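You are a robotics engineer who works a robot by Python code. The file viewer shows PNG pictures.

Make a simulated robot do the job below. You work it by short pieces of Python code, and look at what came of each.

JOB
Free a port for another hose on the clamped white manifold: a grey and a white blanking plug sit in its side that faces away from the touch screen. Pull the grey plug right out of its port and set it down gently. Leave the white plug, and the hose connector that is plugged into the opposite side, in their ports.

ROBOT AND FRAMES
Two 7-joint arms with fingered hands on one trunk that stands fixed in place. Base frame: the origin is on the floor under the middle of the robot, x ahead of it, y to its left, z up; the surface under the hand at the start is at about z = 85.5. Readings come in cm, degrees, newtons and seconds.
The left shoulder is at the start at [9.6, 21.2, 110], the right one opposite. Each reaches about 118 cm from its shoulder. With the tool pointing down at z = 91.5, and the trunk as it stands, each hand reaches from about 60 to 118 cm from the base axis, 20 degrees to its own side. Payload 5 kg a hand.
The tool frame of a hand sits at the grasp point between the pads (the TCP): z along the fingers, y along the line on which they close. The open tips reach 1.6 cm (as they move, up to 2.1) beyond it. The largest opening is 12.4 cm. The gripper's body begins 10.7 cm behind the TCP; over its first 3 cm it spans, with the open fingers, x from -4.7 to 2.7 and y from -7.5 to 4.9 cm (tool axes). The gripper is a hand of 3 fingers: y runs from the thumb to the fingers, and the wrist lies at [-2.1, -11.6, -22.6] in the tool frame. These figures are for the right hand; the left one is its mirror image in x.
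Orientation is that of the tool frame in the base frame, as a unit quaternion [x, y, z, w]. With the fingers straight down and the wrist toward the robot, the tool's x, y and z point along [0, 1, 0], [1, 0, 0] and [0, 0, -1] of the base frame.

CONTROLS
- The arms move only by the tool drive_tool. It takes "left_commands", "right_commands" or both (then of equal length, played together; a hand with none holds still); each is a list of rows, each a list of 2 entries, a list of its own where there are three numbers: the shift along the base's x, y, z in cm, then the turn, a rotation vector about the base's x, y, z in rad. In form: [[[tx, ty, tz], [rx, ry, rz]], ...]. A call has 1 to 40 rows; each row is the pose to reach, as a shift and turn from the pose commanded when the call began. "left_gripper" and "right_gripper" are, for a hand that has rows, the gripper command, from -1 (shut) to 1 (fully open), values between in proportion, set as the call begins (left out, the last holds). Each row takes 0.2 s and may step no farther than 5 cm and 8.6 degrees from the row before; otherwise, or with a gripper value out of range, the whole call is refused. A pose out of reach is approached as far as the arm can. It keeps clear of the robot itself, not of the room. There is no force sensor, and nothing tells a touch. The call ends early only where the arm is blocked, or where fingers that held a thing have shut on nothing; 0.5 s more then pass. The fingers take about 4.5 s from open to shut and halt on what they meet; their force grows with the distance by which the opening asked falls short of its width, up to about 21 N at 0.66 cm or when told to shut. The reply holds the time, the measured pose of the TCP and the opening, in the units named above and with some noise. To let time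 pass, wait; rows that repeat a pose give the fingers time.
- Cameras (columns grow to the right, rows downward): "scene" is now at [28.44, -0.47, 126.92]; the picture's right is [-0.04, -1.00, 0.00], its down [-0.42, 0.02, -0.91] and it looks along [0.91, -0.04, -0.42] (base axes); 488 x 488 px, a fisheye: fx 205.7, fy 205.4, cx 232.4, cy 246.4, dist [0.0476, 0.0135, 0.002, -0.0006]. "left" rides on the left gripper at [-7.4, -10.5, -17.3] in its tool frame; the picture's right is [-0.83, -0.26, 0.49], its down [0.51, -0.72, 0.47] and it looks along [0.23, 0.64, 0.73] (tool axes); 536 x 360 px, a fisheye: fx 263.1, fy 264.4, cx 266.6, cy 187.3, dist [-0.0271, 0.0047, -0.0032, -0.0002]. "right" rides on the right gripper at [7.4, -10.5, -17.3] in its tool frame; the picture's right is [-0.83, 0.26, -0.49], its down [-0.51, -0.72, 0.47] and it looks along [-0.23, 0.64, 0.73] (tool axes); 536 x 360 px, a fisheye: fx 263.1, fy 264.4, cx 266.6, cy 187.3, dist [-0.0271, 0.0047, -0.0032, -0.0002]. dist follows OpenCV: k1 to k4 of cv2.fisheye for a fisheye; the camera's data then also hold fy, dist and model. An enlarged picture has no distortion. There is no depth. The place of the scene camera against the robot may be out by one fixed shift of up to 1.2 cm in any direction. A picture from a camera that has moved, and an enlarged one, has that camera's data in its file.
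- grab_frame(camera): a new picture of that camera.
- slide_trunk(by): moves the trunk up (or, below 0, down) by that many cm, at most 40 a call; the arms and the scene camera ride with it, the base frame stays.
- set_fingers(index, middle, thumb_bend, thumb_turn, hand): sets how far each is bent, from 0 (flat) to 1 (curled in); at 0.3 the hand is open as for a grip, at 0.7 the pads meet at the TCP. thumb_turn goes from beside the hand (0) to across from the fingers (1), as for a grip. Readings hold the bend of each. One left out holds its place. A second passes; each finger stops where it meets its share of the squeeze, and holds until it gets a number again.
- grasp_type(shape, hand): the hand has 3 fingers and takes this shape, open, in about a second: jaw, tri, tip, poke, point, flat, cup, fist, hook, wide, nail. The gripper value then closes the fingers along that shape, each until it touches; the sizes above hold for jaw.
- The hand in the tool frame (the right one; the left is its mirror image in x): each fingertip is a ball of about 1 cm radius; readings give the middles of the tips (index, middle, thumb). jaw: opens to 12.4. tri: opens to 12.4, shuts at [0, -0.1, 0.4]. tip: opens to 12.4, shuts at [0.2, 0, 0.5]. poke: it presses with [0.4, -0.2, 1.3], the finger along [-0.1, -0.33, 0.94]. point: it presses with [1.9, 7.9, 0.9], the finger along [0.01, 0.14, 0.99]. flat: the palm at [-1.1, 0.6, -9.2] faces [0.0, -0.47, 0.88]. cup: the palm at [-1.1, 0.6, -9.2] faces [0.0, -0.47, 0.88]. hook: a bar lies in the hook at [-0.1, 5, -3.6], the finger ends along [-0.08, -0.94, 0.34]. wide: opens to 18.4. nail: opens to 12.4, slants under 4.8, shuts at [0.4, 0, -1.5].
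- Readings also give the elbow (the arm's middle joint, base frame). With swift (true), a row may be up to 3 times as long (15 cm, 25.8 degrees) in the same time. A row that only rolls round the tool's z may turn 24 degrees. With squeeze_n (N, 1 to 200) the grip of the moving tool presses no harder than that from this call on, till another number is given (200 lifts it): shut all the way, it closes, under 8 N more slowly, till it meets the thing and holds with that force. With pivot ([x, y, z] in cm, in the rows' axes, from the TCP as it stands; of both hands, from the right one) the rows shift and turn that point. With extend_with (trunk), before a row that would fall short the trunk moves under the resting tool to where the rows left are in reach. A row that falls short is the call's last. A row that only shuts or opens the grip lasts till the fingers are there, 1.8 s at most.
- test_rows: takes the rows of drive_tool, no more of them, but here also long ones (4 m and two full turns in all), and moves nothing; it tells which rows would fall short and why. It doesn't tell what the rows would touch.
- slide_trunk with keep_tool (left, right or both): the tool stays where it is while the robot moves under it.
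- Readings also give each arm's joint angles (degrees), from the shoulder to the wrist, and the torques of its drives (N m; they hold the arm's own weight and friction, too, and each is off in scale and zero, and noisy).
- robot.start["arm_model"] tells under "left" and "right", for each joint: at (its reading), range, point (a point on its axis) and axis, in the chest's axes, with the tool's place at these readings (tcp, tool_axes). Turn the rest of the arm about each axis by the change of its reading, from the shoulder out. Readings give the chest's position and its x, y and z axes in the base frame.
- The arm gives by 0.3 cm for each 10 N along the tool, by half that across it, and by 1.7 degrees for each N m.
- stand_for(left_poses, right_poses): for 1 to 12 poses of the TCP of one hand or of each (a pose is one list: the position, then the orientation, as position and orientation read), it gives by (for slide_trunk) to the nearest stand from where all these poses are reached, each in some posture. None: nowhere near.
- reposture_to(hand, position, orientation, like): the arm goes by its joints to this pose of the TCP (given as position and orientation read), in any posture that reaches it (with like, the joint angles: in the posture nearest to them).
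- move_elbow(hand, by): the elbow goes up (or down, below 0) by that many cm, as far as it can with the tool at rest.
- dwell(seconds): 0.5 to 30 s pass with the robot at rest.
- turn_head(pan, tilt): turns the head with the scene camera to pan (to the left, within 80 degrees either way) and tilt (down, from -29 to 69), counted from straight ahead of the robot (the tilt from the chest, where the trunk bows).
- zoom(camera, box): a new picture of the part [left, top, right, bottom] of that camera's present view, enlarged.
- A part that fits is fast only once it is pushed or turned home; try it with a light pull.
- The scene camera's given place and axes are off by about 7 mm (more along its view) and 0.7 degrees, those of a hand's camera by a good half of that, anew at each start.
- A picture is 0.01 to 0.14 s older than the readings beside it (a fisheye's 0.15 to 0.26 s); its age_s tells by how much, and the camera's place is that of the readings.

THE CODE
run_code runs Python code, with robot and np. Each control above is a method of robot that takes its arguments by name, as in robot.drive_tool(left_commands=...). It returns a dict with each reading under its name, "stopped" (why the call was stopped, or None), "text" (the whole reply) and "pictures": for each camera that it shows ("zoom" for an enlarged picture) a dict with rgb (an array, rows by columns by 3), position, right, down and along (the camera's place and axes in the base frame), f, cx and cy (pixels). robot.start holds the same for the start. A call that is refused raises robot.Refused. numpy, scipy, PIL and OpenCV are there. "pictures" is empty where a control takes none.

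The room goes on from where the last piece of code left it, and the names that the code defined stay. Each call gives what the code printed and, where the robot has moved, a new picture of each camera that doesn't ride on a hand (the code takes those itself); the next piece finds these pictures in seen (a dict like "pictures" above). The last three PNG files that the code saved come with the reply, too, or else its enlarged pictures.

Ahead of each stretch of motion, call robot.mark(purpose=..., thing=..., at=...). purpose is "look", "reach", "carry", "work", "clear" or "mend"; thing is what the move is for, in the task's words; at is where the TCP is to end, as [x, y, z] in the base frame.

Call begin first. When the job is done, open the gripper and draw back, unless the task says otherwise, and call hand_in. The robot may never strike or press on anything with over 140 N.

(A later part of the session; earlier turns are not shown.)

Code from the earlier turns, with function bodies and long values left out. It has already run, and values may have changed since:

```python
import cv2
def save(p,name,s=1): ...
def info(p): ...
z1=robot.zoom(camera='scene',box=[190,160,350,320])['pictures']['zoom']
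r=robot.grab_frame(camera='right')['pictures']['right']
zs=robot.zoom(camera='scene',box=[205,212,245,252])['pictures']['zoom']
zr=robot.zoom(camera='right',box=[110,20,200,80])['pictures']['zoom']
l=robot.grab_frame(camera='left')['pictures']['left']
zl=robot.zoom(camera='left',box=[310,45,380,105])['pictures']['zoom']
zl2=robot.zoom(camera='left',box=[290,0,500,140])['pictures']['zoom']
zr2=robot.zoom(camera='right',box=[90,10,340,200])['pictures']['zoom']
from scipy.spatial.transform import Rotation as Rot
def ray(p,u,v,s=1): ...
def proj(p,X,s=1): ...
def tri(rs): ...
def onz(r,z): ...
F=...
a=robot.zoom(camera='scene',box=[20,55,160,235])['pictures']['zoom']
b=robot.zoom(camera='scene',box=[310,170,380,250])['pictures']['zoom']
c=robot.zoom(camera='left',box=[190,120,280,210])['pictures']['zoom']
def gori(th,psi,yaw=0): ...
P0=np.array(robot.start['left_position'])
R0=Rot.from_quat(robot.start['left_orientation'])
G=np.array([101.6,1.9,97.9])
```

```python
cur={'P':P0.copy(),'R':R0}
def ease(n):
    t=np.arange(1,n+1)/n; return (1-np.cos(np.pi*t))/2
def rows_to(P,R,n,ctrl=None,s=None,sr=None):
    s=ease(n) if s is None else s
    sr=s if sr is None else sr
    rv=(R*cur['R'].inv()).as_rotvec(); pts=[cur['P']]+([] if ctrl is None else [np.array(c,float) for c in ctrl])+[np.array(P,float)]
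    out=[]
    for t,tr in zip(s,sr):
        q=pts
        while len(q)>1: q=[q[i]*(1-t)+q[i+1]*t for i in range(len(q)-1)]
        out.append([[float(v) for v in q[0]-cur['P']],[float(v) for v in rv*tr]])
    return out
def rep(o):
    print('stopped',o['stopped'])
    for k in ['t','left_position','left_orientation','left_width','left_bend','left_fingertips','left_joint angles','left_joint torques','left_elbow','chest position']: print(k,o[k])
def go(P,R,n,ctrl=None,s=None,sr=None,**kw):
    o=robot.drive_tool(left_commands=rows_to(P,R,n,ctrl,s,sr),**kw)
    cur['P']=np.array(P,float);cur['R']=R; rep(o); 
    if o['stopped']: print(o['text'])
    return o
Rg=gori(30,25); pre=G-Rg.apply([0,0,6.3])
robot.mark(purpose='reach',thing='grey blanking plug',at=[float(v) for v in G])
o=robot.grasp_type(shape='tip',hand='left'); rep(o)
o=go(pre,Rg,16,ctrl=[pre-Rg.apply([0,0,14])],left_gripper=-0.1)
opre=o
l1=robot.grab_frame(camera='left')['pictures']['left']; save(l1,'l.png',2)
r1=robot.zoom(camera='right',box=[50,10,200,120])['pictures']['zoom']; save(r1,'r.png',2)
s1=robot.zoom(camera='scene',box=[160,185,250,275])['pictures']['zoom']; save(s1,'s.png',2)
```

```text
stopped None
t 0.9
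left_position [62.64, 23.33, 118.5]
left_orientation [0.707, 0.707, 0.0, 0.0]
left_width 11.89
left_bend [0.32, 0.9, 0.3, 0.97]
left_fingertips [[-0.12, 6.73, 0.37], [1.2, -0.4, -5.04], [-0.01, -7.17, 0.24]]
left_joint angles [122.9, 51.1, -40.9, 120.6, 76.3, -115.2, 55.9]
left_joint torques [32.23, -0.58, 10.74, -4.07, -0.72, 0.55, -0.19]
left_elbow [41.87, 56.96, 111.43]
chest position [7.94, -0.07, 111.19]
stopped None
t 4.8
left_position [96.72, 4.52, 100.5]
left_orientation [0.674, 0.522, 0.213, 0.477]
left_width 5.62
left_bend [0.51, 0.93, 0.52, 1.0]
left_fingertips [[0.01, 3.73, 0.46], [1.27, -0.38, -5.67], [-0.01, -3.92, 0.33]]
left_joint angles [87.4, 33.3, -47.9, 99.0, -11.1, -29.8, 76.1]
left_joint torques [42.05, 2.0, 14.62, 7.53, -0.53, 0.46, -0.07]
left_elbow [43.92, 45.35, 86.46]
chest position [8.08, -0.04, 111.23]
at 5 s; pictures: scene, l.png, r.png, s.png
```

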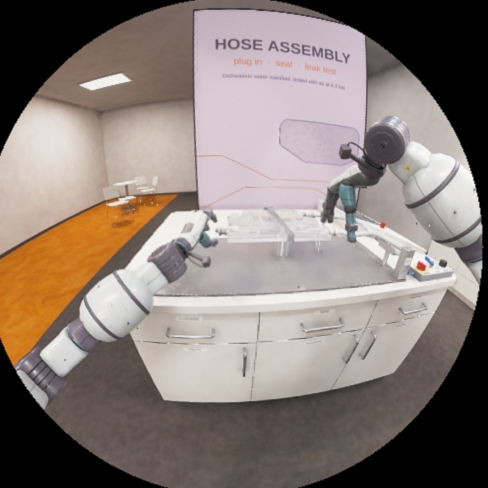

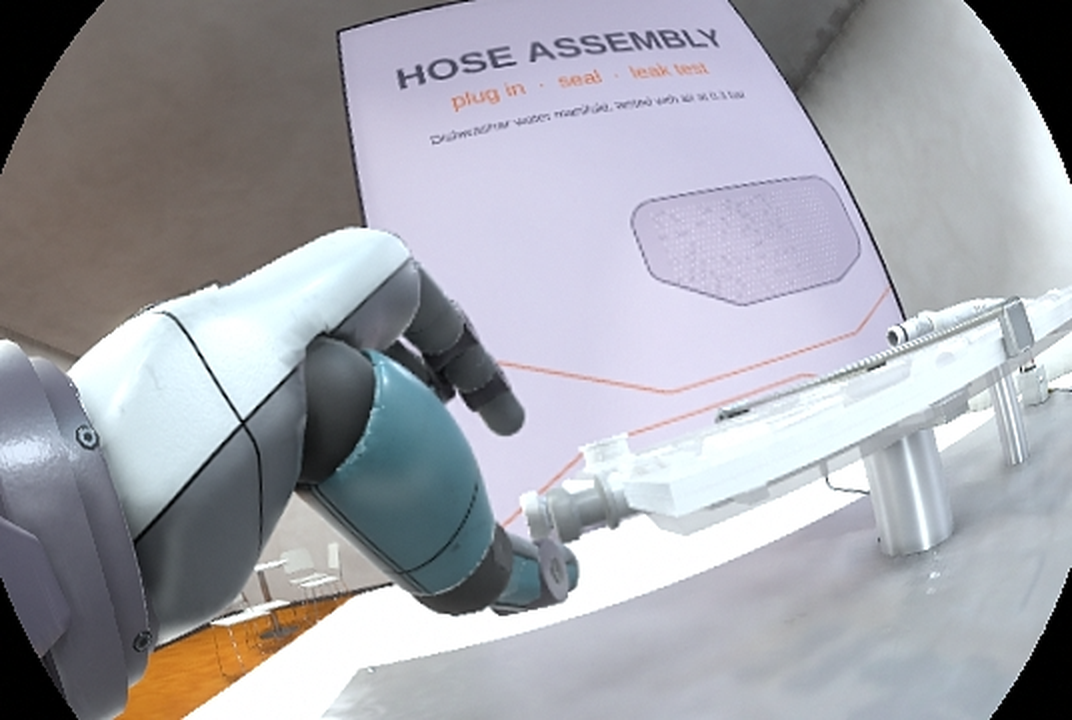

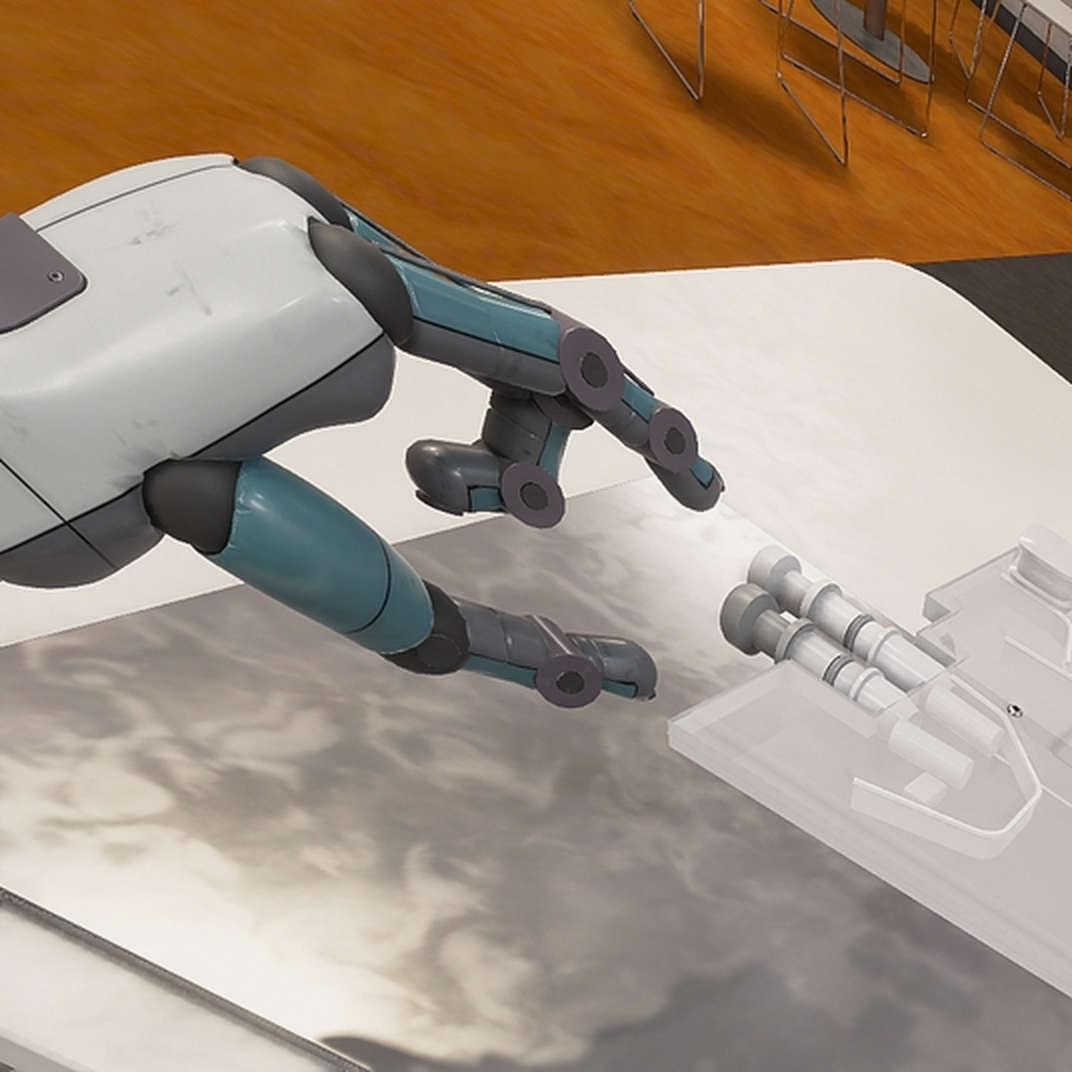

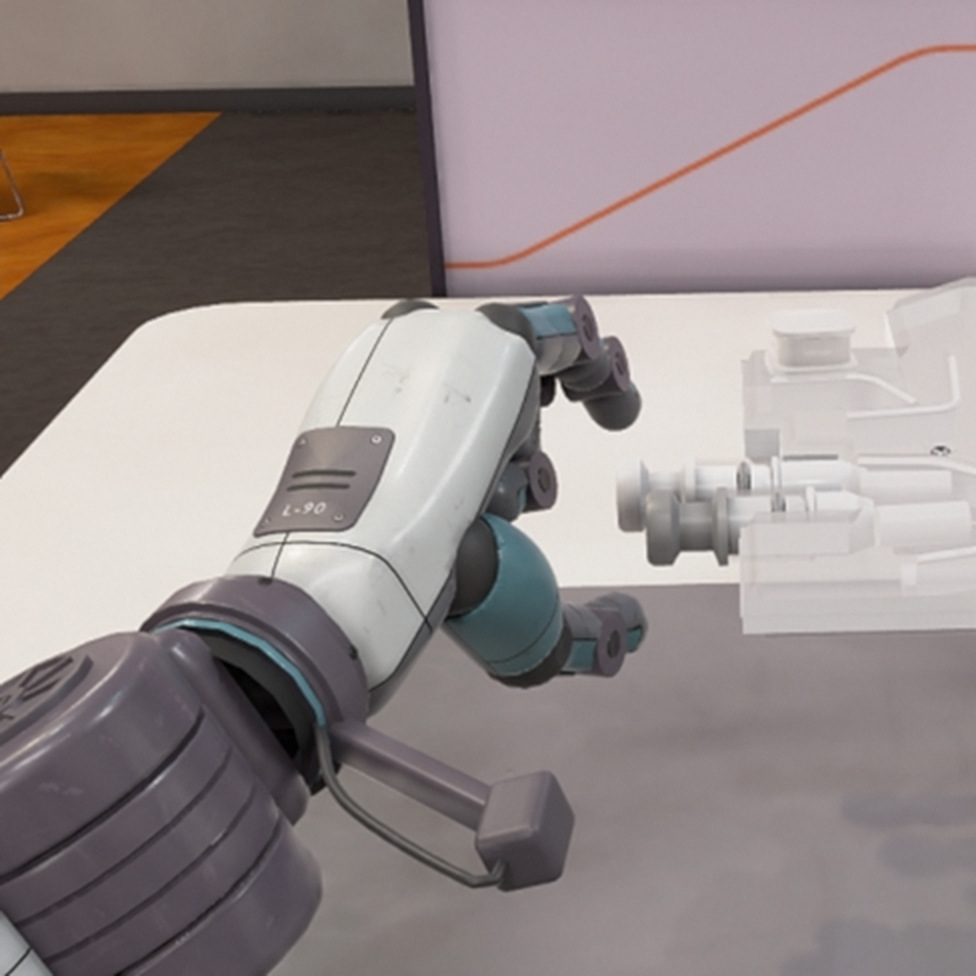

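```python
l2=robot.zoom(camera='left',box=[225,190,335,300])['pictures']['zoom']; save(l2,'l.png',2)
r2=robot.zoom(camera='right',box=[100,18,165,82])['pictures']['zoom']; save(r2,'r.png',2)
s2=robot.zoom(camera='scene',box=[203,215,243,255])['pictures']['zoom']; save(s2,'s.png',2)
def tips(o):
    R=Rot.from_quat(o['left_orientation']); return np.array(o['left_position'])+R.apply(o['left_fingertips'])
T=tips(opre); print(T)
for n,p in [('l',l2),('r',r2),('s',s2)]:
    print(n,info(p)); print(proj(p,np.vstack([T[0],T[2],G]),2))
print('table edge',onz(ray(l,548,519,2),85.2),onz(ray(l,800,408,2),85.2),onz(ray(z1,200,428),86.5))
```

```text
[[ 98.952   4.337 103.518]
 [ 92.539   8.058 102.477]
 [ 95.013   4.371  96.959]]
l {'position': array([ 75.17,   5.  , 101.18]), 'right': array([-0.046, -0.96 , -0.276]), 'down': array([ 0.195,  0.262, -0.945]), 'along': array([ 0.98 , -0.098,  0.175]), 'f': 1167.7, 'cx': 200.8, 'cy': -12.1, 'age_s': 0.224}
[[293.109 198.454]
 [507.921 934.691]
 [644.34  655.276]]
r {'position': array([ 64.38, -21.64, 126.42]), 'right': array([ 0.261, -0.83 ,  0.493]), 'down': array([-0.721, -0.507, -0.472]), 'along': array([ 0.642, -0.232, -0.731]), 'f': 1096.9, 'cx': 1013.6, 'cy': 1026.7, 'age_s': 0.211}
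[[438.144 235.835]
 [272.733 722.013]
 [692.955 641.345]]
s {'position': array([ 28.43,  -0.47, 126.98]), 'right': array([-0.042, -0.999,  0.   ]), 'down': array([-0.416,  0.018, -0.909]), 'along': array([ 0.908, -0.039, -0.416]), 'f': 1820.5, 'cx': 328.2, 'cy': 346.7, 'age_s': 0.218}
[[271.625 302.656]
 [273.799 678.343]
 [403.119 510.653]]
table edge [77.331 36.196 85.2  ] [73.994  6.221 85.2  ] [ 73.979 -10.785  86.5  ]
at 5 s; pictures: l.png, r.png, s.png
```

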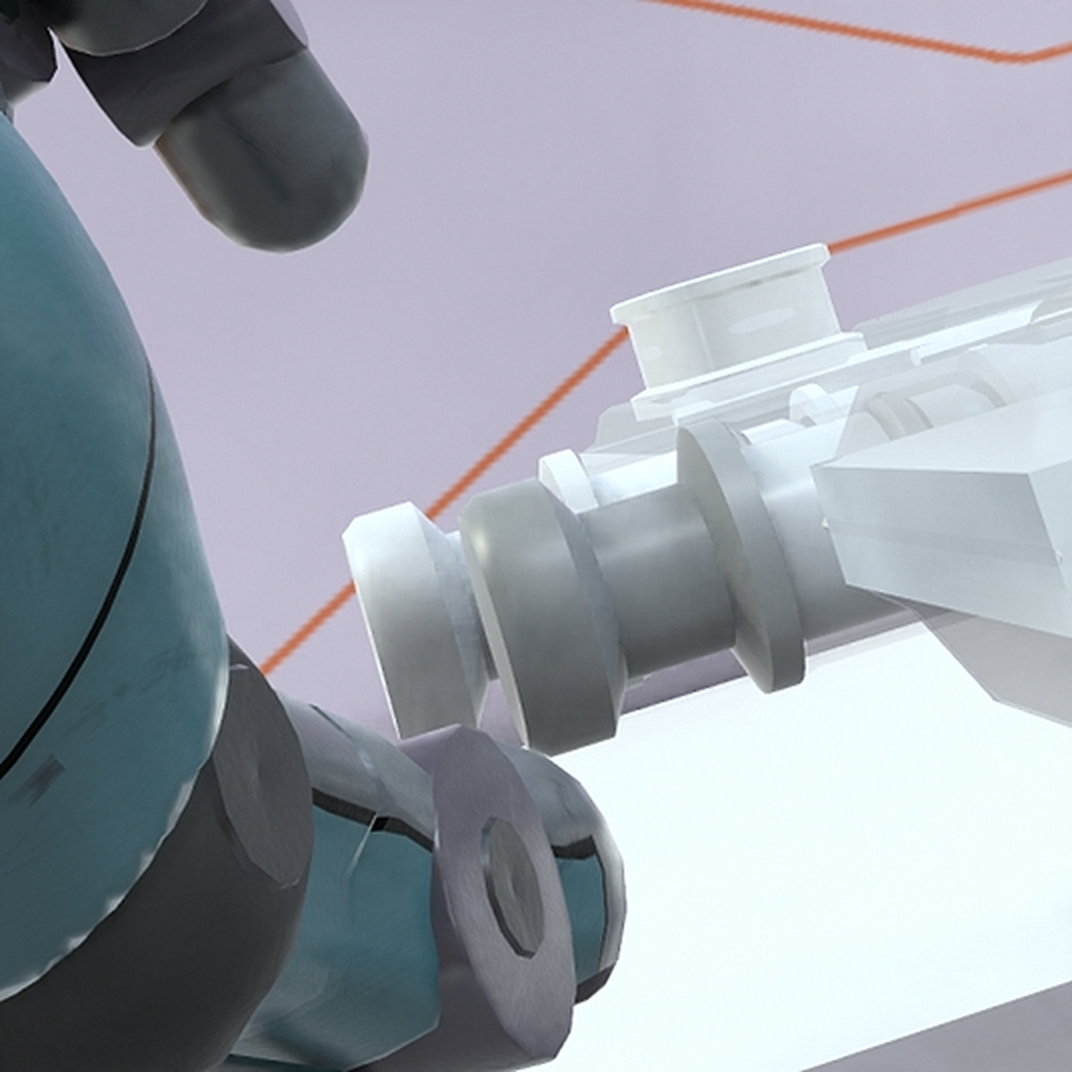

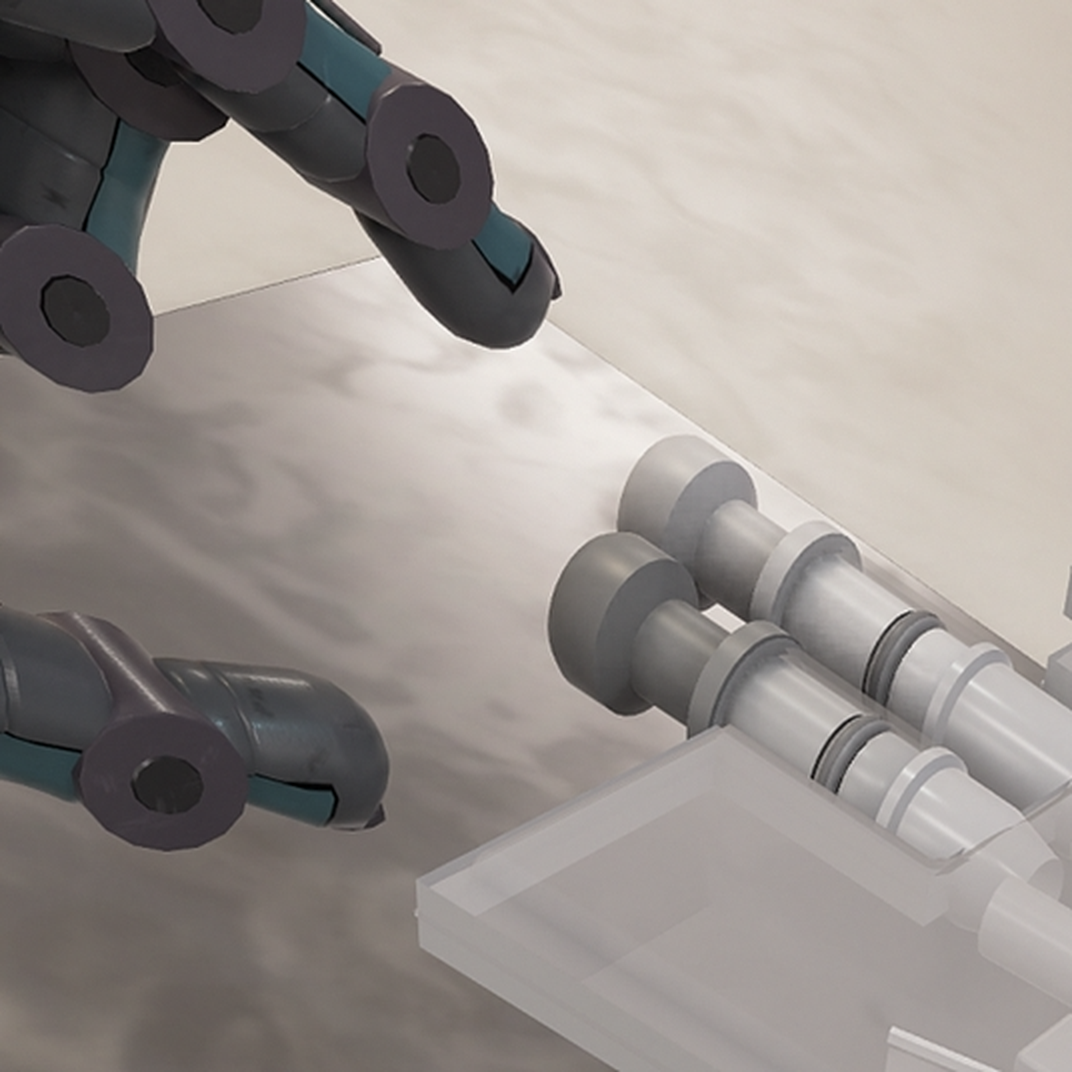

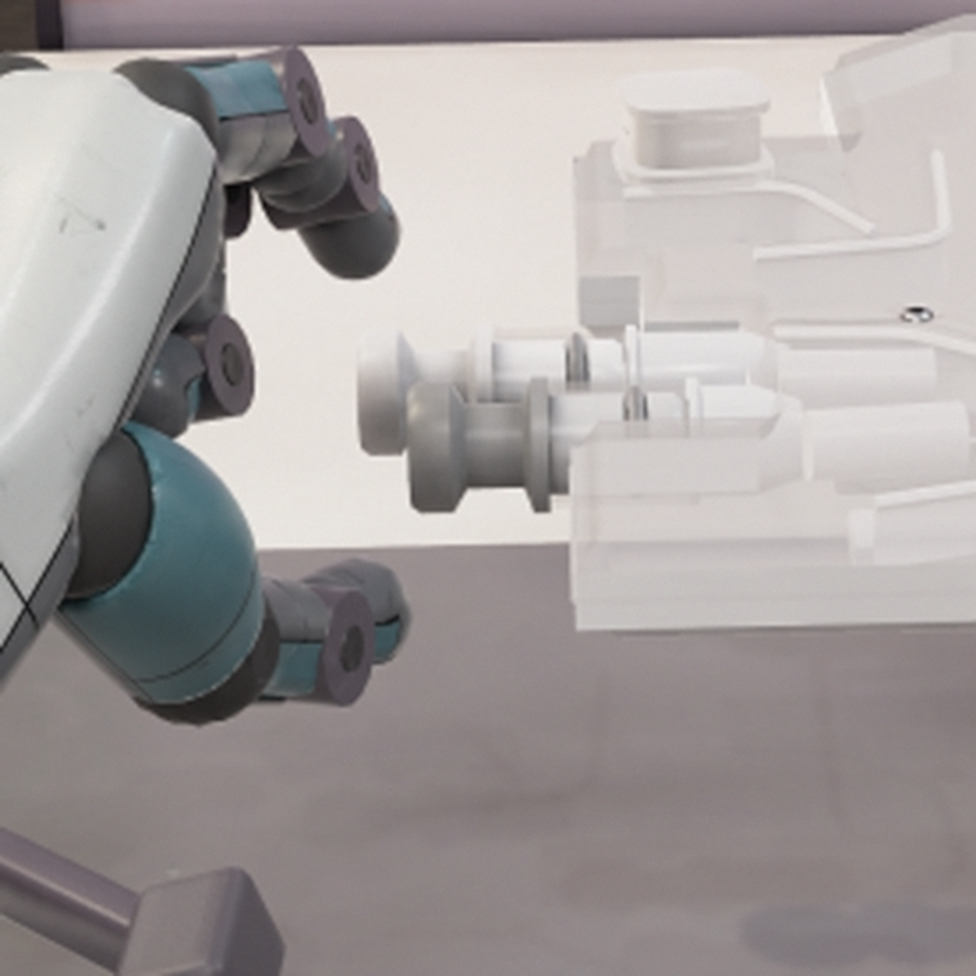

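```python
obs={'l':(l2,(280,165),(508,880),(650,583)),'r':(r2,(492,283),(318,755),(688,661)),'s':(s2,(353,232),(358,612),(493,446))}
rs=[];shift={}
for n,(p,i_,t_,g_) in obs.items():
    sh=[]
    for uv,X in [(i_,T[0]),(t_,T[2])]:
        o_,d=ray(p,*uv,2); e=(X-o_)-d*((X-o_)@d); sh.append(e)
    print(n,sh); shift[n]=np.mean(sh,0)
    o_,d=ray(p,*g_,2); rs.append((o_+shift[n],d))
print('neck',tri(rs),tri(rs[:2]))
for j,n in [(1,'index'),(2,'thumb'),(3,'neck')]:
    print('raw',n,tri([ray(obs[k][0],*obs[k][j],2) for k in 'lr']))
# first left view, same mount shift
sh0=R0.apply(Rg.inv().apply(shift['l']))
o_,d=ray(zl,413,691,2); print('with first left view',tri(rs+[(o_+sh0,d)]),'left only',tri([rs[0],(o_+sh0,d)]))
def sr_(p,u,v,s,sh):
    o_,d=ray(p,u,v,s); return o_+sh,d
print('plate screw front',tri([sr_(zr2,530,1060,2,shift['r']),sr_(zl2,501,926,2,sh0),sr_(z1,305,377,1,shift['s'])]))
print('far-left',tri([sr_(zr,238,286,2,shift['r']),sr_(l,528,229,2,sh0),sr_(l1,371,668,2,shift['l'])]))
print('front-left',tri([sr_(r,14,220,2,shift['r']),sr_(l,630,433,2,sh0)]))
# arm model
AM=robot.start['arm_model']['left']
def fk(q,o):
    C=np.array(o['chest axes']).T; c=np.array(o['chest position'])
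    R=np.eye(3);t=np.zeros(3);pts=[]
    for i in range(7):
        p=np.array(AM['point'][i]);a=np.array(AM['axis'][i]);pts.append(R@p+t)
        Ri=Rot.from_rotvec(a/np.linalg.norm(a)*np.radians(q[i]-AM['at'][i])).as_matrix()
        t=R@(p-Ri@p)+t;R=R@Ri
    pts.append(R@np.array(AM['tcp'])+t)
    return np.array(pts)@C.T+c, C@R@np.array(AM['tool_axes']).T
print(fk(opre['left_joint angles'],opre)[0])
```

```text
l [array([ 0.04 , -0.039, -0.359]), array([-0.07 ,  0.122, -0.385])]
r [array([-0.252,  0.626,  0.305]), array([-0.196,  0.548,  0.266])]
s [array([-0.483,  1.675, -1.311]), array([-0.579,  1.704, -1.162])]
neck (array([100.318,   1.778,  98.447]), array([0.089, 0.173, 0.166])) (array([100.391,   1.877,  98.437]), array([0.103, 0.103]))
raw index (array([ 99.14 ,   4.028, 103.568]), array([0.478, 0.478]))
raw thumb (array([95.192,  4.   , 97.04 ]), array([0.369, 0.369]))
raw neck (array([100.638,   1.531,  98.482]), array([0.302, 0.302]))
with first left view (array([100.6  ,   1.919,  98.333]), array([0.138, 0.143, 0.301, 0.318])) left only (array([100.734,   1.985,  98.279]), array([0.225, 0.225]))
plate screw front (array([ 81.192, -22.737,  85.903]), array([0.266, 0.268, 0.503]))
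far-left (array([124.599,  23.906,  85.508]), array([0.136, 0.384, 0.394]))
front-left (array([81.444, 23.692, 85.518]), array([0.04, 0.04]))
[[  9.71   12.75  110.07 ]
 [  9.71   21.13  110.07 ]
 [ 19.161  29.006 102.679]
 [ 43.839  45.173  86.43 ]
 [ 55.379  36.895  89.764]
 [ 74.059  15.926 100.405]
 [ 79.168  14.091 101.269]
 [ 96.798   4.523 100.635]]
at 5 s; pictures: none, as the robot has not moved
```

```python
K,_=tri([sr_(r2,76,310,2,shift['r']),sr_(s2,231,365,2,shift['s'])]); print('middle knuckle in tool',Rg.inv().apply(K-np.array(opre['left_position'])),_)
print('cmd',cur['P'],'meas',opre['left_position'])
N=np.array([100.45,1.88,98.4])
z0=np.array([np.cos(np.radians(30)),0,-np.sin(np.radians(30))])
Pg=N+0.1*z0-Rg.apply([0,-0.08,0.42]); print('goal',Pg)
off=cur['P']-np.array(opre['left_position'])
robot.mark(purpose='reach',thing='grey blanking plug',at=[float(v) for v in Pg])
o=go(Pg+0.7*off,Rg,7,left_gripper=-0.3); og=o
def look():
    global l3,r3,s3
    l3=robot.zoom(camera='left',box=[215,190,325,300])['pictures']['zoom']; save(l3,'l.png',2)
    r3=robot.zoom(camera='right',box=[100,18,165,82])['pictures']['zoom']; save(r3,'r.png',2)
    s3=robot.zoom(camera='scene',box=[203,215,243,255])['pictures']['zoom']; save(s3,'s.png',2)
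look(); T3=tips(o); print(T3,(T3[0]+T3[2])/2)
```

```text
middle knuckle in tool [ 0.446  0.431 -3.902] [0.048 0.048]
cmd [ 96.655   4.562 100.755] meas [96.72, 4.52, 100.5]
goal [100.247   2.057  98.61 ]
stopped None
t 6.4
left_position [100.3, 2.02, 98.61]
left_orientation [0.674, 0.522, 0.213, 0.477]
left_width 4.13
left_bend [0.55, 0.93, 0.57, 1.0]
left_fingertips [[-0.08, 3.05, 0.53], [1.31, -0.51, -5.67], [-0.01, -3.22, 0.45]]
left_joint angles [88.1, 28.3, -48.1, 91.8, -14.6, -26.7, 76.7]
left_joint torques [44.04, 2.18, 13.69, 8.93, -0.54, 0.4, -0.07]
left_elbow [45.65, 41.55, 85.7]
chest position [8.02, -0.01, 111.09]
[[102.214   1.726 101.027]
 [ 96.069   5.594 100.466]
 [ 99.038   1.82   95.62 ]] [100.626   1.773  98.323]
at 6 s; pictures: scene, l.png, r.png, s.png
```

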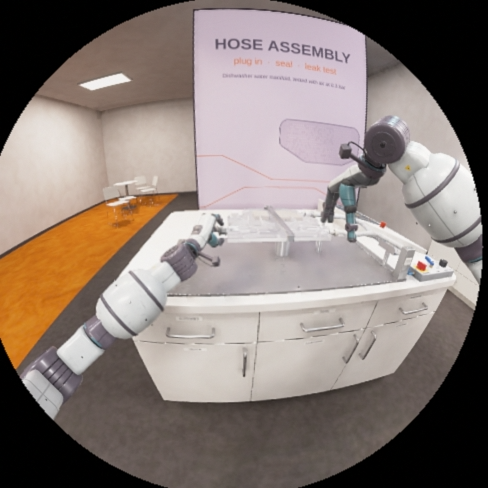

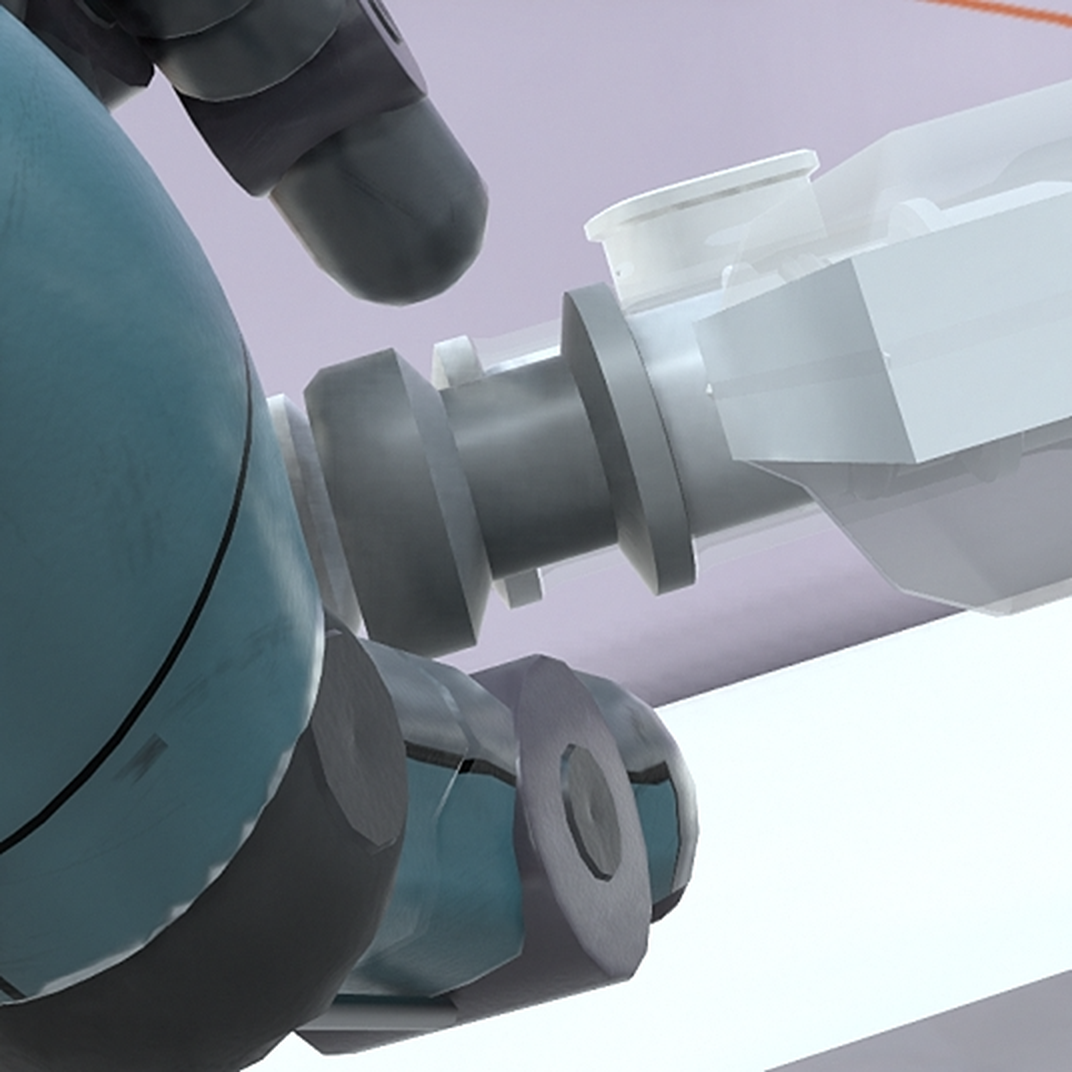

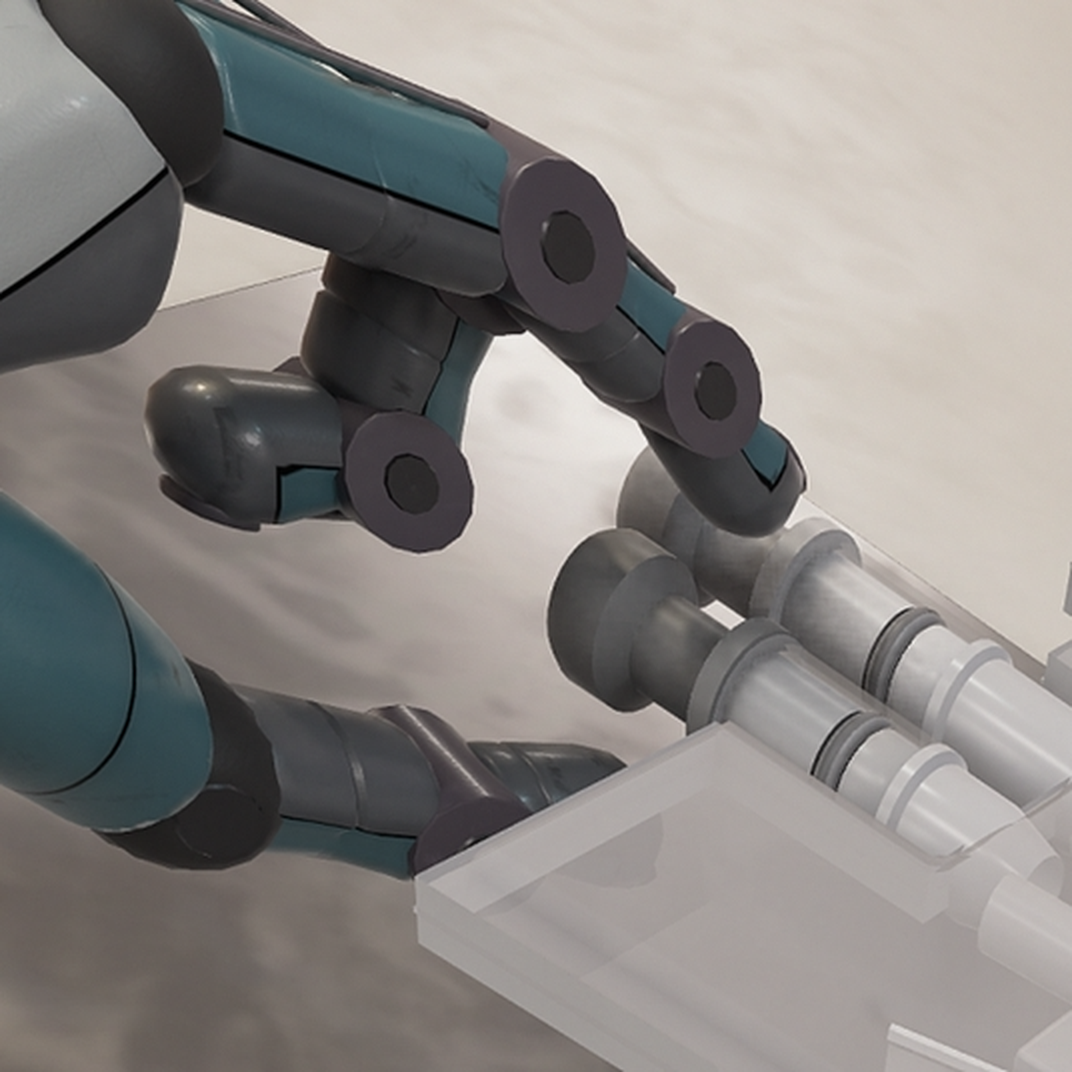

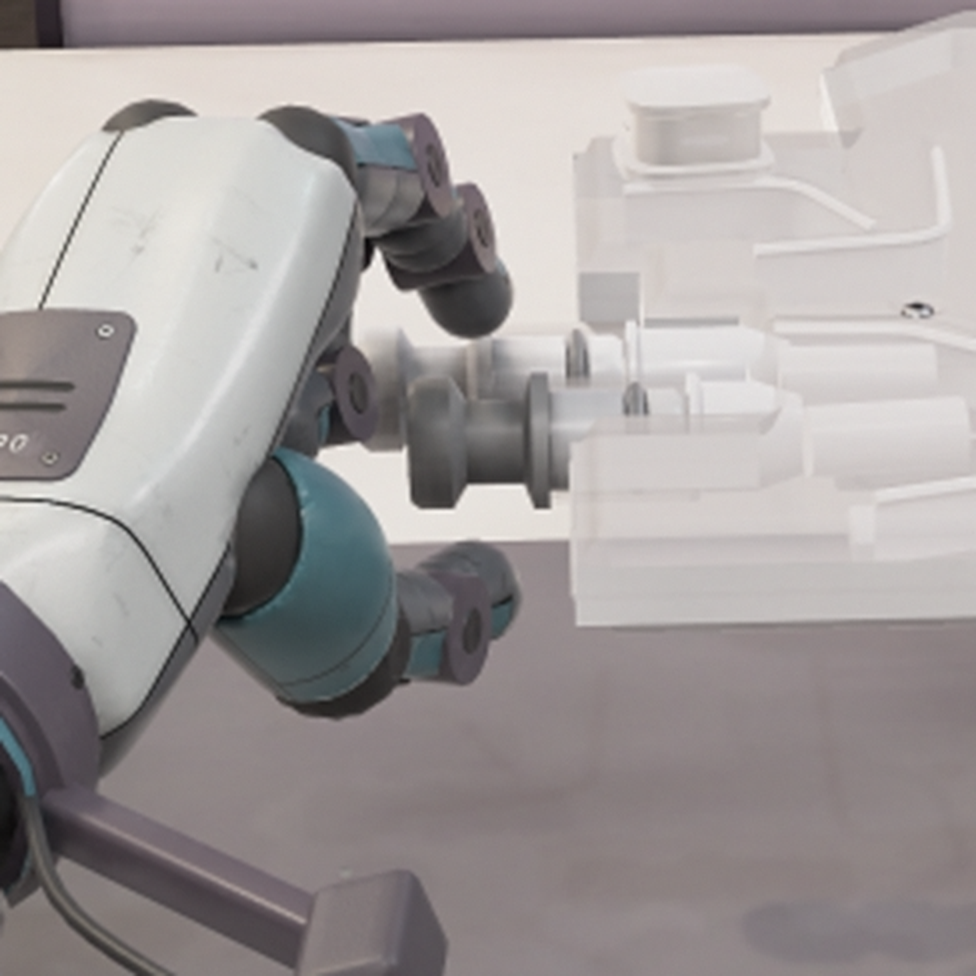

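```python
def rel(obs,T):
    rs=[];sft={}
    for n,(p,i_,t_,g_) in obs.items():
        sh=[]
        for uv,X in [(i_,T[0]),(t_,T[2])]:
            if uv is None: continue
            o_,d=ray(p,*uv,2); e=(X-o_)-d*((X-o_)@d); sh.append(e)
        print(n,sh); sft[n]=np.mean(sh,0)
        o_,d=ray(p,*g_,2); rs.append((o_+sft[n],d))
    print('neck',tri(rs),tri(rs[:2]))
    return tri(rs)[0],sft
N2,sft=rel({'l':(l3,(398,215),(580,797),(523,469)),'r':(r3,(742,475),(592,818),(688,658)),'s':(s3,(467,291),(470,592),(493,441))},T3)
d=N2-(T3[0]+T3[2])/2; print(d,'along z0',d@z0,'along closing',d@Rg.apply([0,1,0]))
look(); print(info(l3))
```

```text
l [array([ 0.025, -0.256, -0.351]), array([-0.069, -0.08 , -0.425])]
r [array([-0.009,  0.135,  0.11 ]), array([0.138, 0.001, 0.154])]
s [array([-0.468,  1.302, -1.37 ]), array([-0.503,  1.353, -1.144])]
neck (array([100.683,   1.347,  98.337]), array([0.043, 0.1  , 0.102])) (array([100.744,   1.408,  98.336]), array([0.052, 0.052]))
[ 0.057 -0.426  0.014] along z0 0.04270924882928881 along closing 0.04071471243782663
{'position': array([78.74,  2.63, 99.23]), 'right': array([-0.046, -0.961, -0.275]), 'down': array([ 0.195,  0.261, -0.946]), 'along': array([ 0.98 , -0.097,  0.175]), 'f': 1175.6, 'cx': 250.7, 'cy': -11.9, 'age_s': 0.221}
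at 6 s; pictures: l.png, r.png, s.png
```

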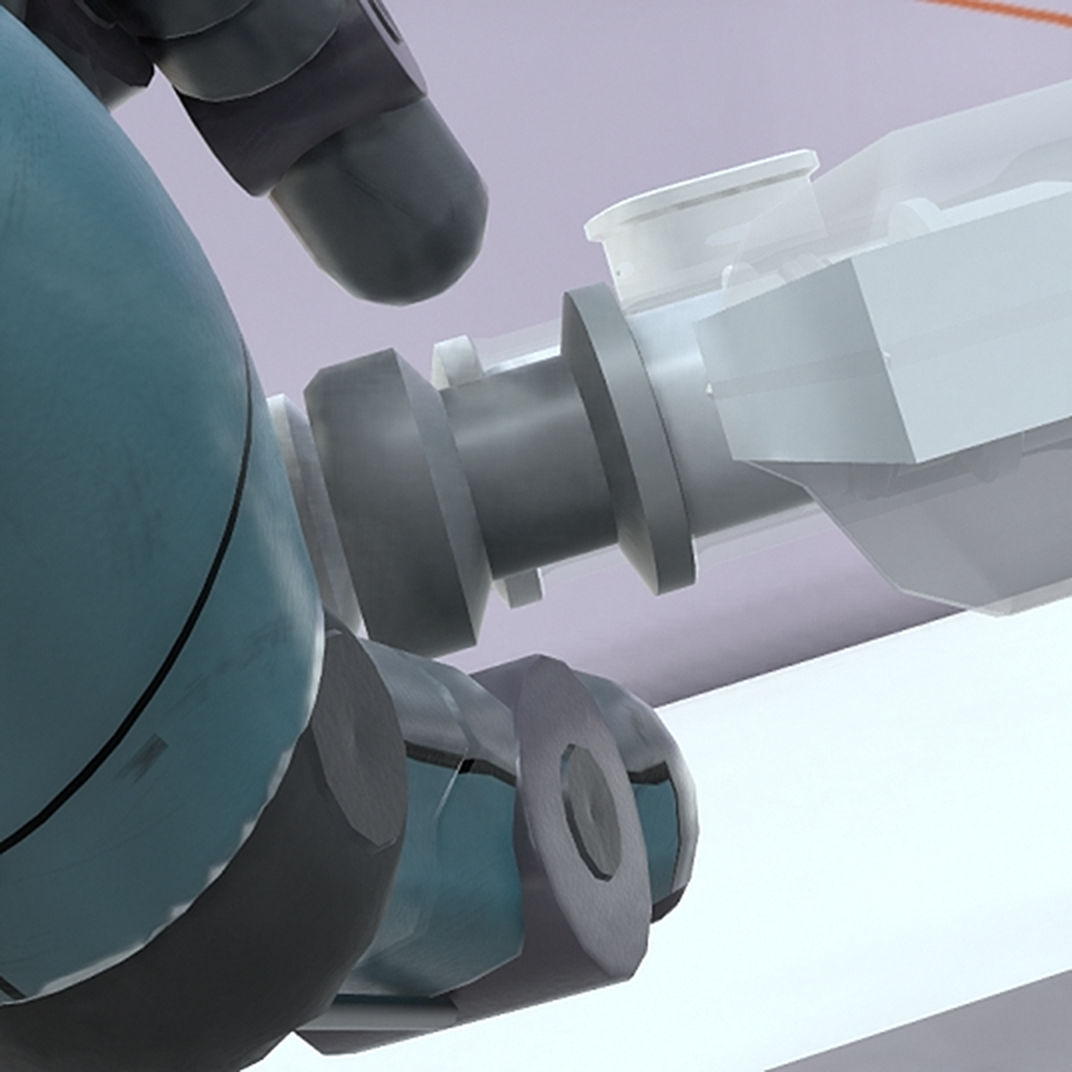

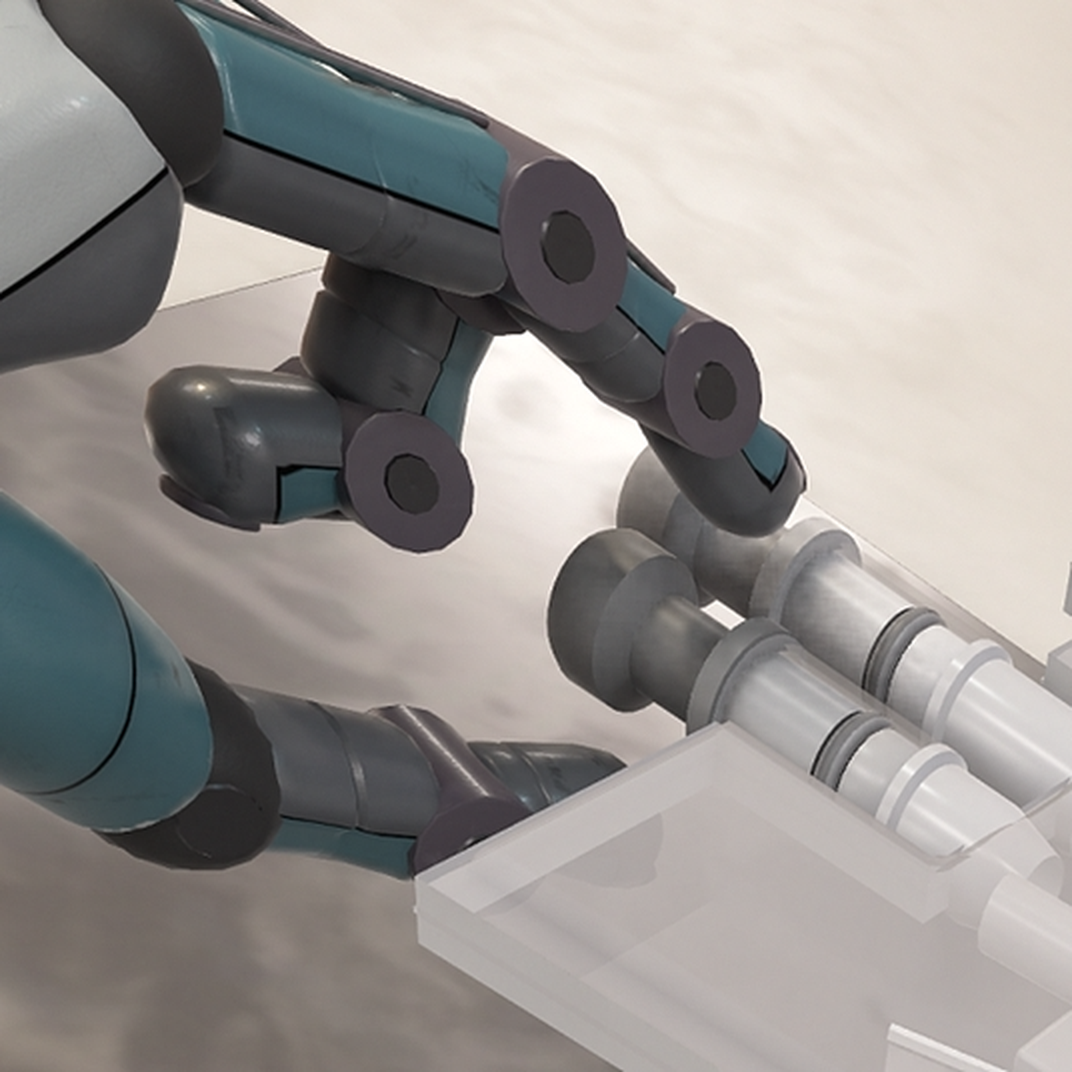

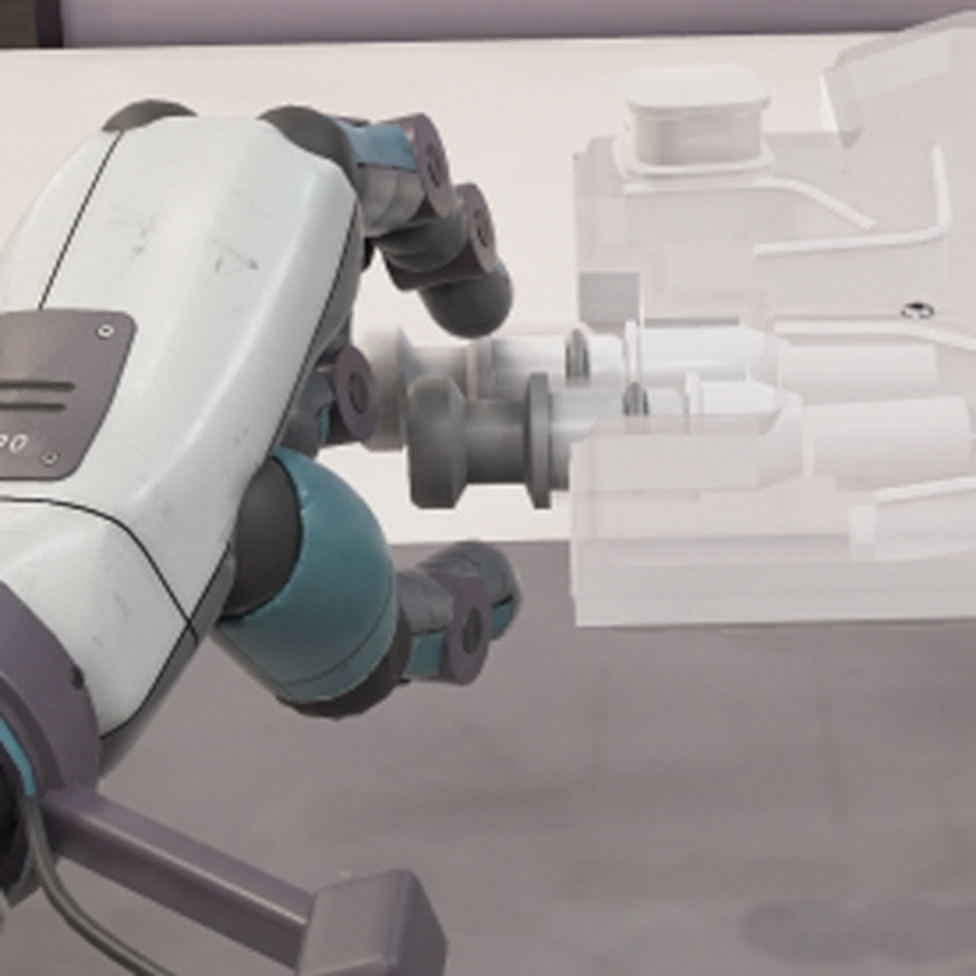

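```python
Pc=cur['P']+np.array([0,-0.36,0])+0.1*z0
robot.mark(purpose='reach',thing='grey blanking plug',at=[float(v) for v in Pc])
o=go(Pc,Rg,7,s=np.array([0.6,1,1,1,1,1,1]),left_gripper=-1); oc=o
look(); T4=tips(o); print(T4,(T4[0]+T4[2])/2); print(o['text'])
```

```text
stopped None
t 8.3
left_position [100.38, 1.91, 98.69]
left_orientation [0.672, 0.524, 0.212, 0.479]
left_width 1.73
left_bend [0.66, 0.98, 0.64, 1.0]
left_fingertips [[-0.33, 1.62, 0.53], [1.3, -0.54, -6.52], [-0.08, -1.92, 0.27]]
left_joint angles [87.9, 27.7, -47.7, 91.5, -15.0, -26.9, 76.7]
left_joint torques [44.3, -1.15, 12.99, 10.78, -0.08, 1.06, -0.06]
left_elbow [45.31, 41.08, 85.37]
chest position [8.02, 0.03, 111.09]
[[101.489   1.4    99.924]
 [ 95.451   5.832 100.885]
 [ 99.602   1.709  96.924]] [100.545   1.554  98.424]
t: 8.3
left_position: [100.38, 1.91, 98.69]
left_orientation: [0.672, 0.524, 0.212, 0.479]
left_width: 1.73
left_shape: tip
left_bend: [0.66, 0.98, 0.64, 1.0]
left_fingertips: [[-0.33, 1.62, 0.53], [1.3, -0.54, -6.52], [-0.08, -1.92, 0.27]]
left_joint angles: [87.9, 27.7, -47.7, 91.5, -15.0, -26.9, 76.7]
left_joint torques: [44.3, -1.15, 12.99, 10.78, -0.08, 1.06, -0.06]
left_elbow: [45.31, 41.08, 85.37]
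right_position: [74.93, -28.96, 109.32]
right_orientation: [0.708, 0.707, 0.0, 0.0]
right_width: 12.38
right_shape: jaw
right_bend: [0.3, 0.3, 0.3, 0.97]
right_fingertips: [[0.94, 7.16, 0.34], [-1.63, 7.24, 0.42], [-0.03, -7.22, 0.2]]
right_joint angles: [112.4, 53.5, -43.9, 109.9, -115.2, 100.8, -137.7]
right_joint torques: [32.97, 5.93, 15.53, 1.09, -0.83, -0.99, 0.07]
right_elbow: [39.86, -58.37, 105.76]
left joints allow a turn about the tool's z of: [310.0, -190.0]
trunk travel left (down, up): [-29.0, 27.4]
chest position: [8.02, 0.03, 111.09]
chest axes: [[0.8143, -0.0001, -0.5805], [0.0, 1.0, -0.0002], [0.5805, 0.0002, 0.8143]]
head pan, tilt: [-2.4, 24.6]
at 8 s; pictures: scene, l.png, r.png, s.png
```

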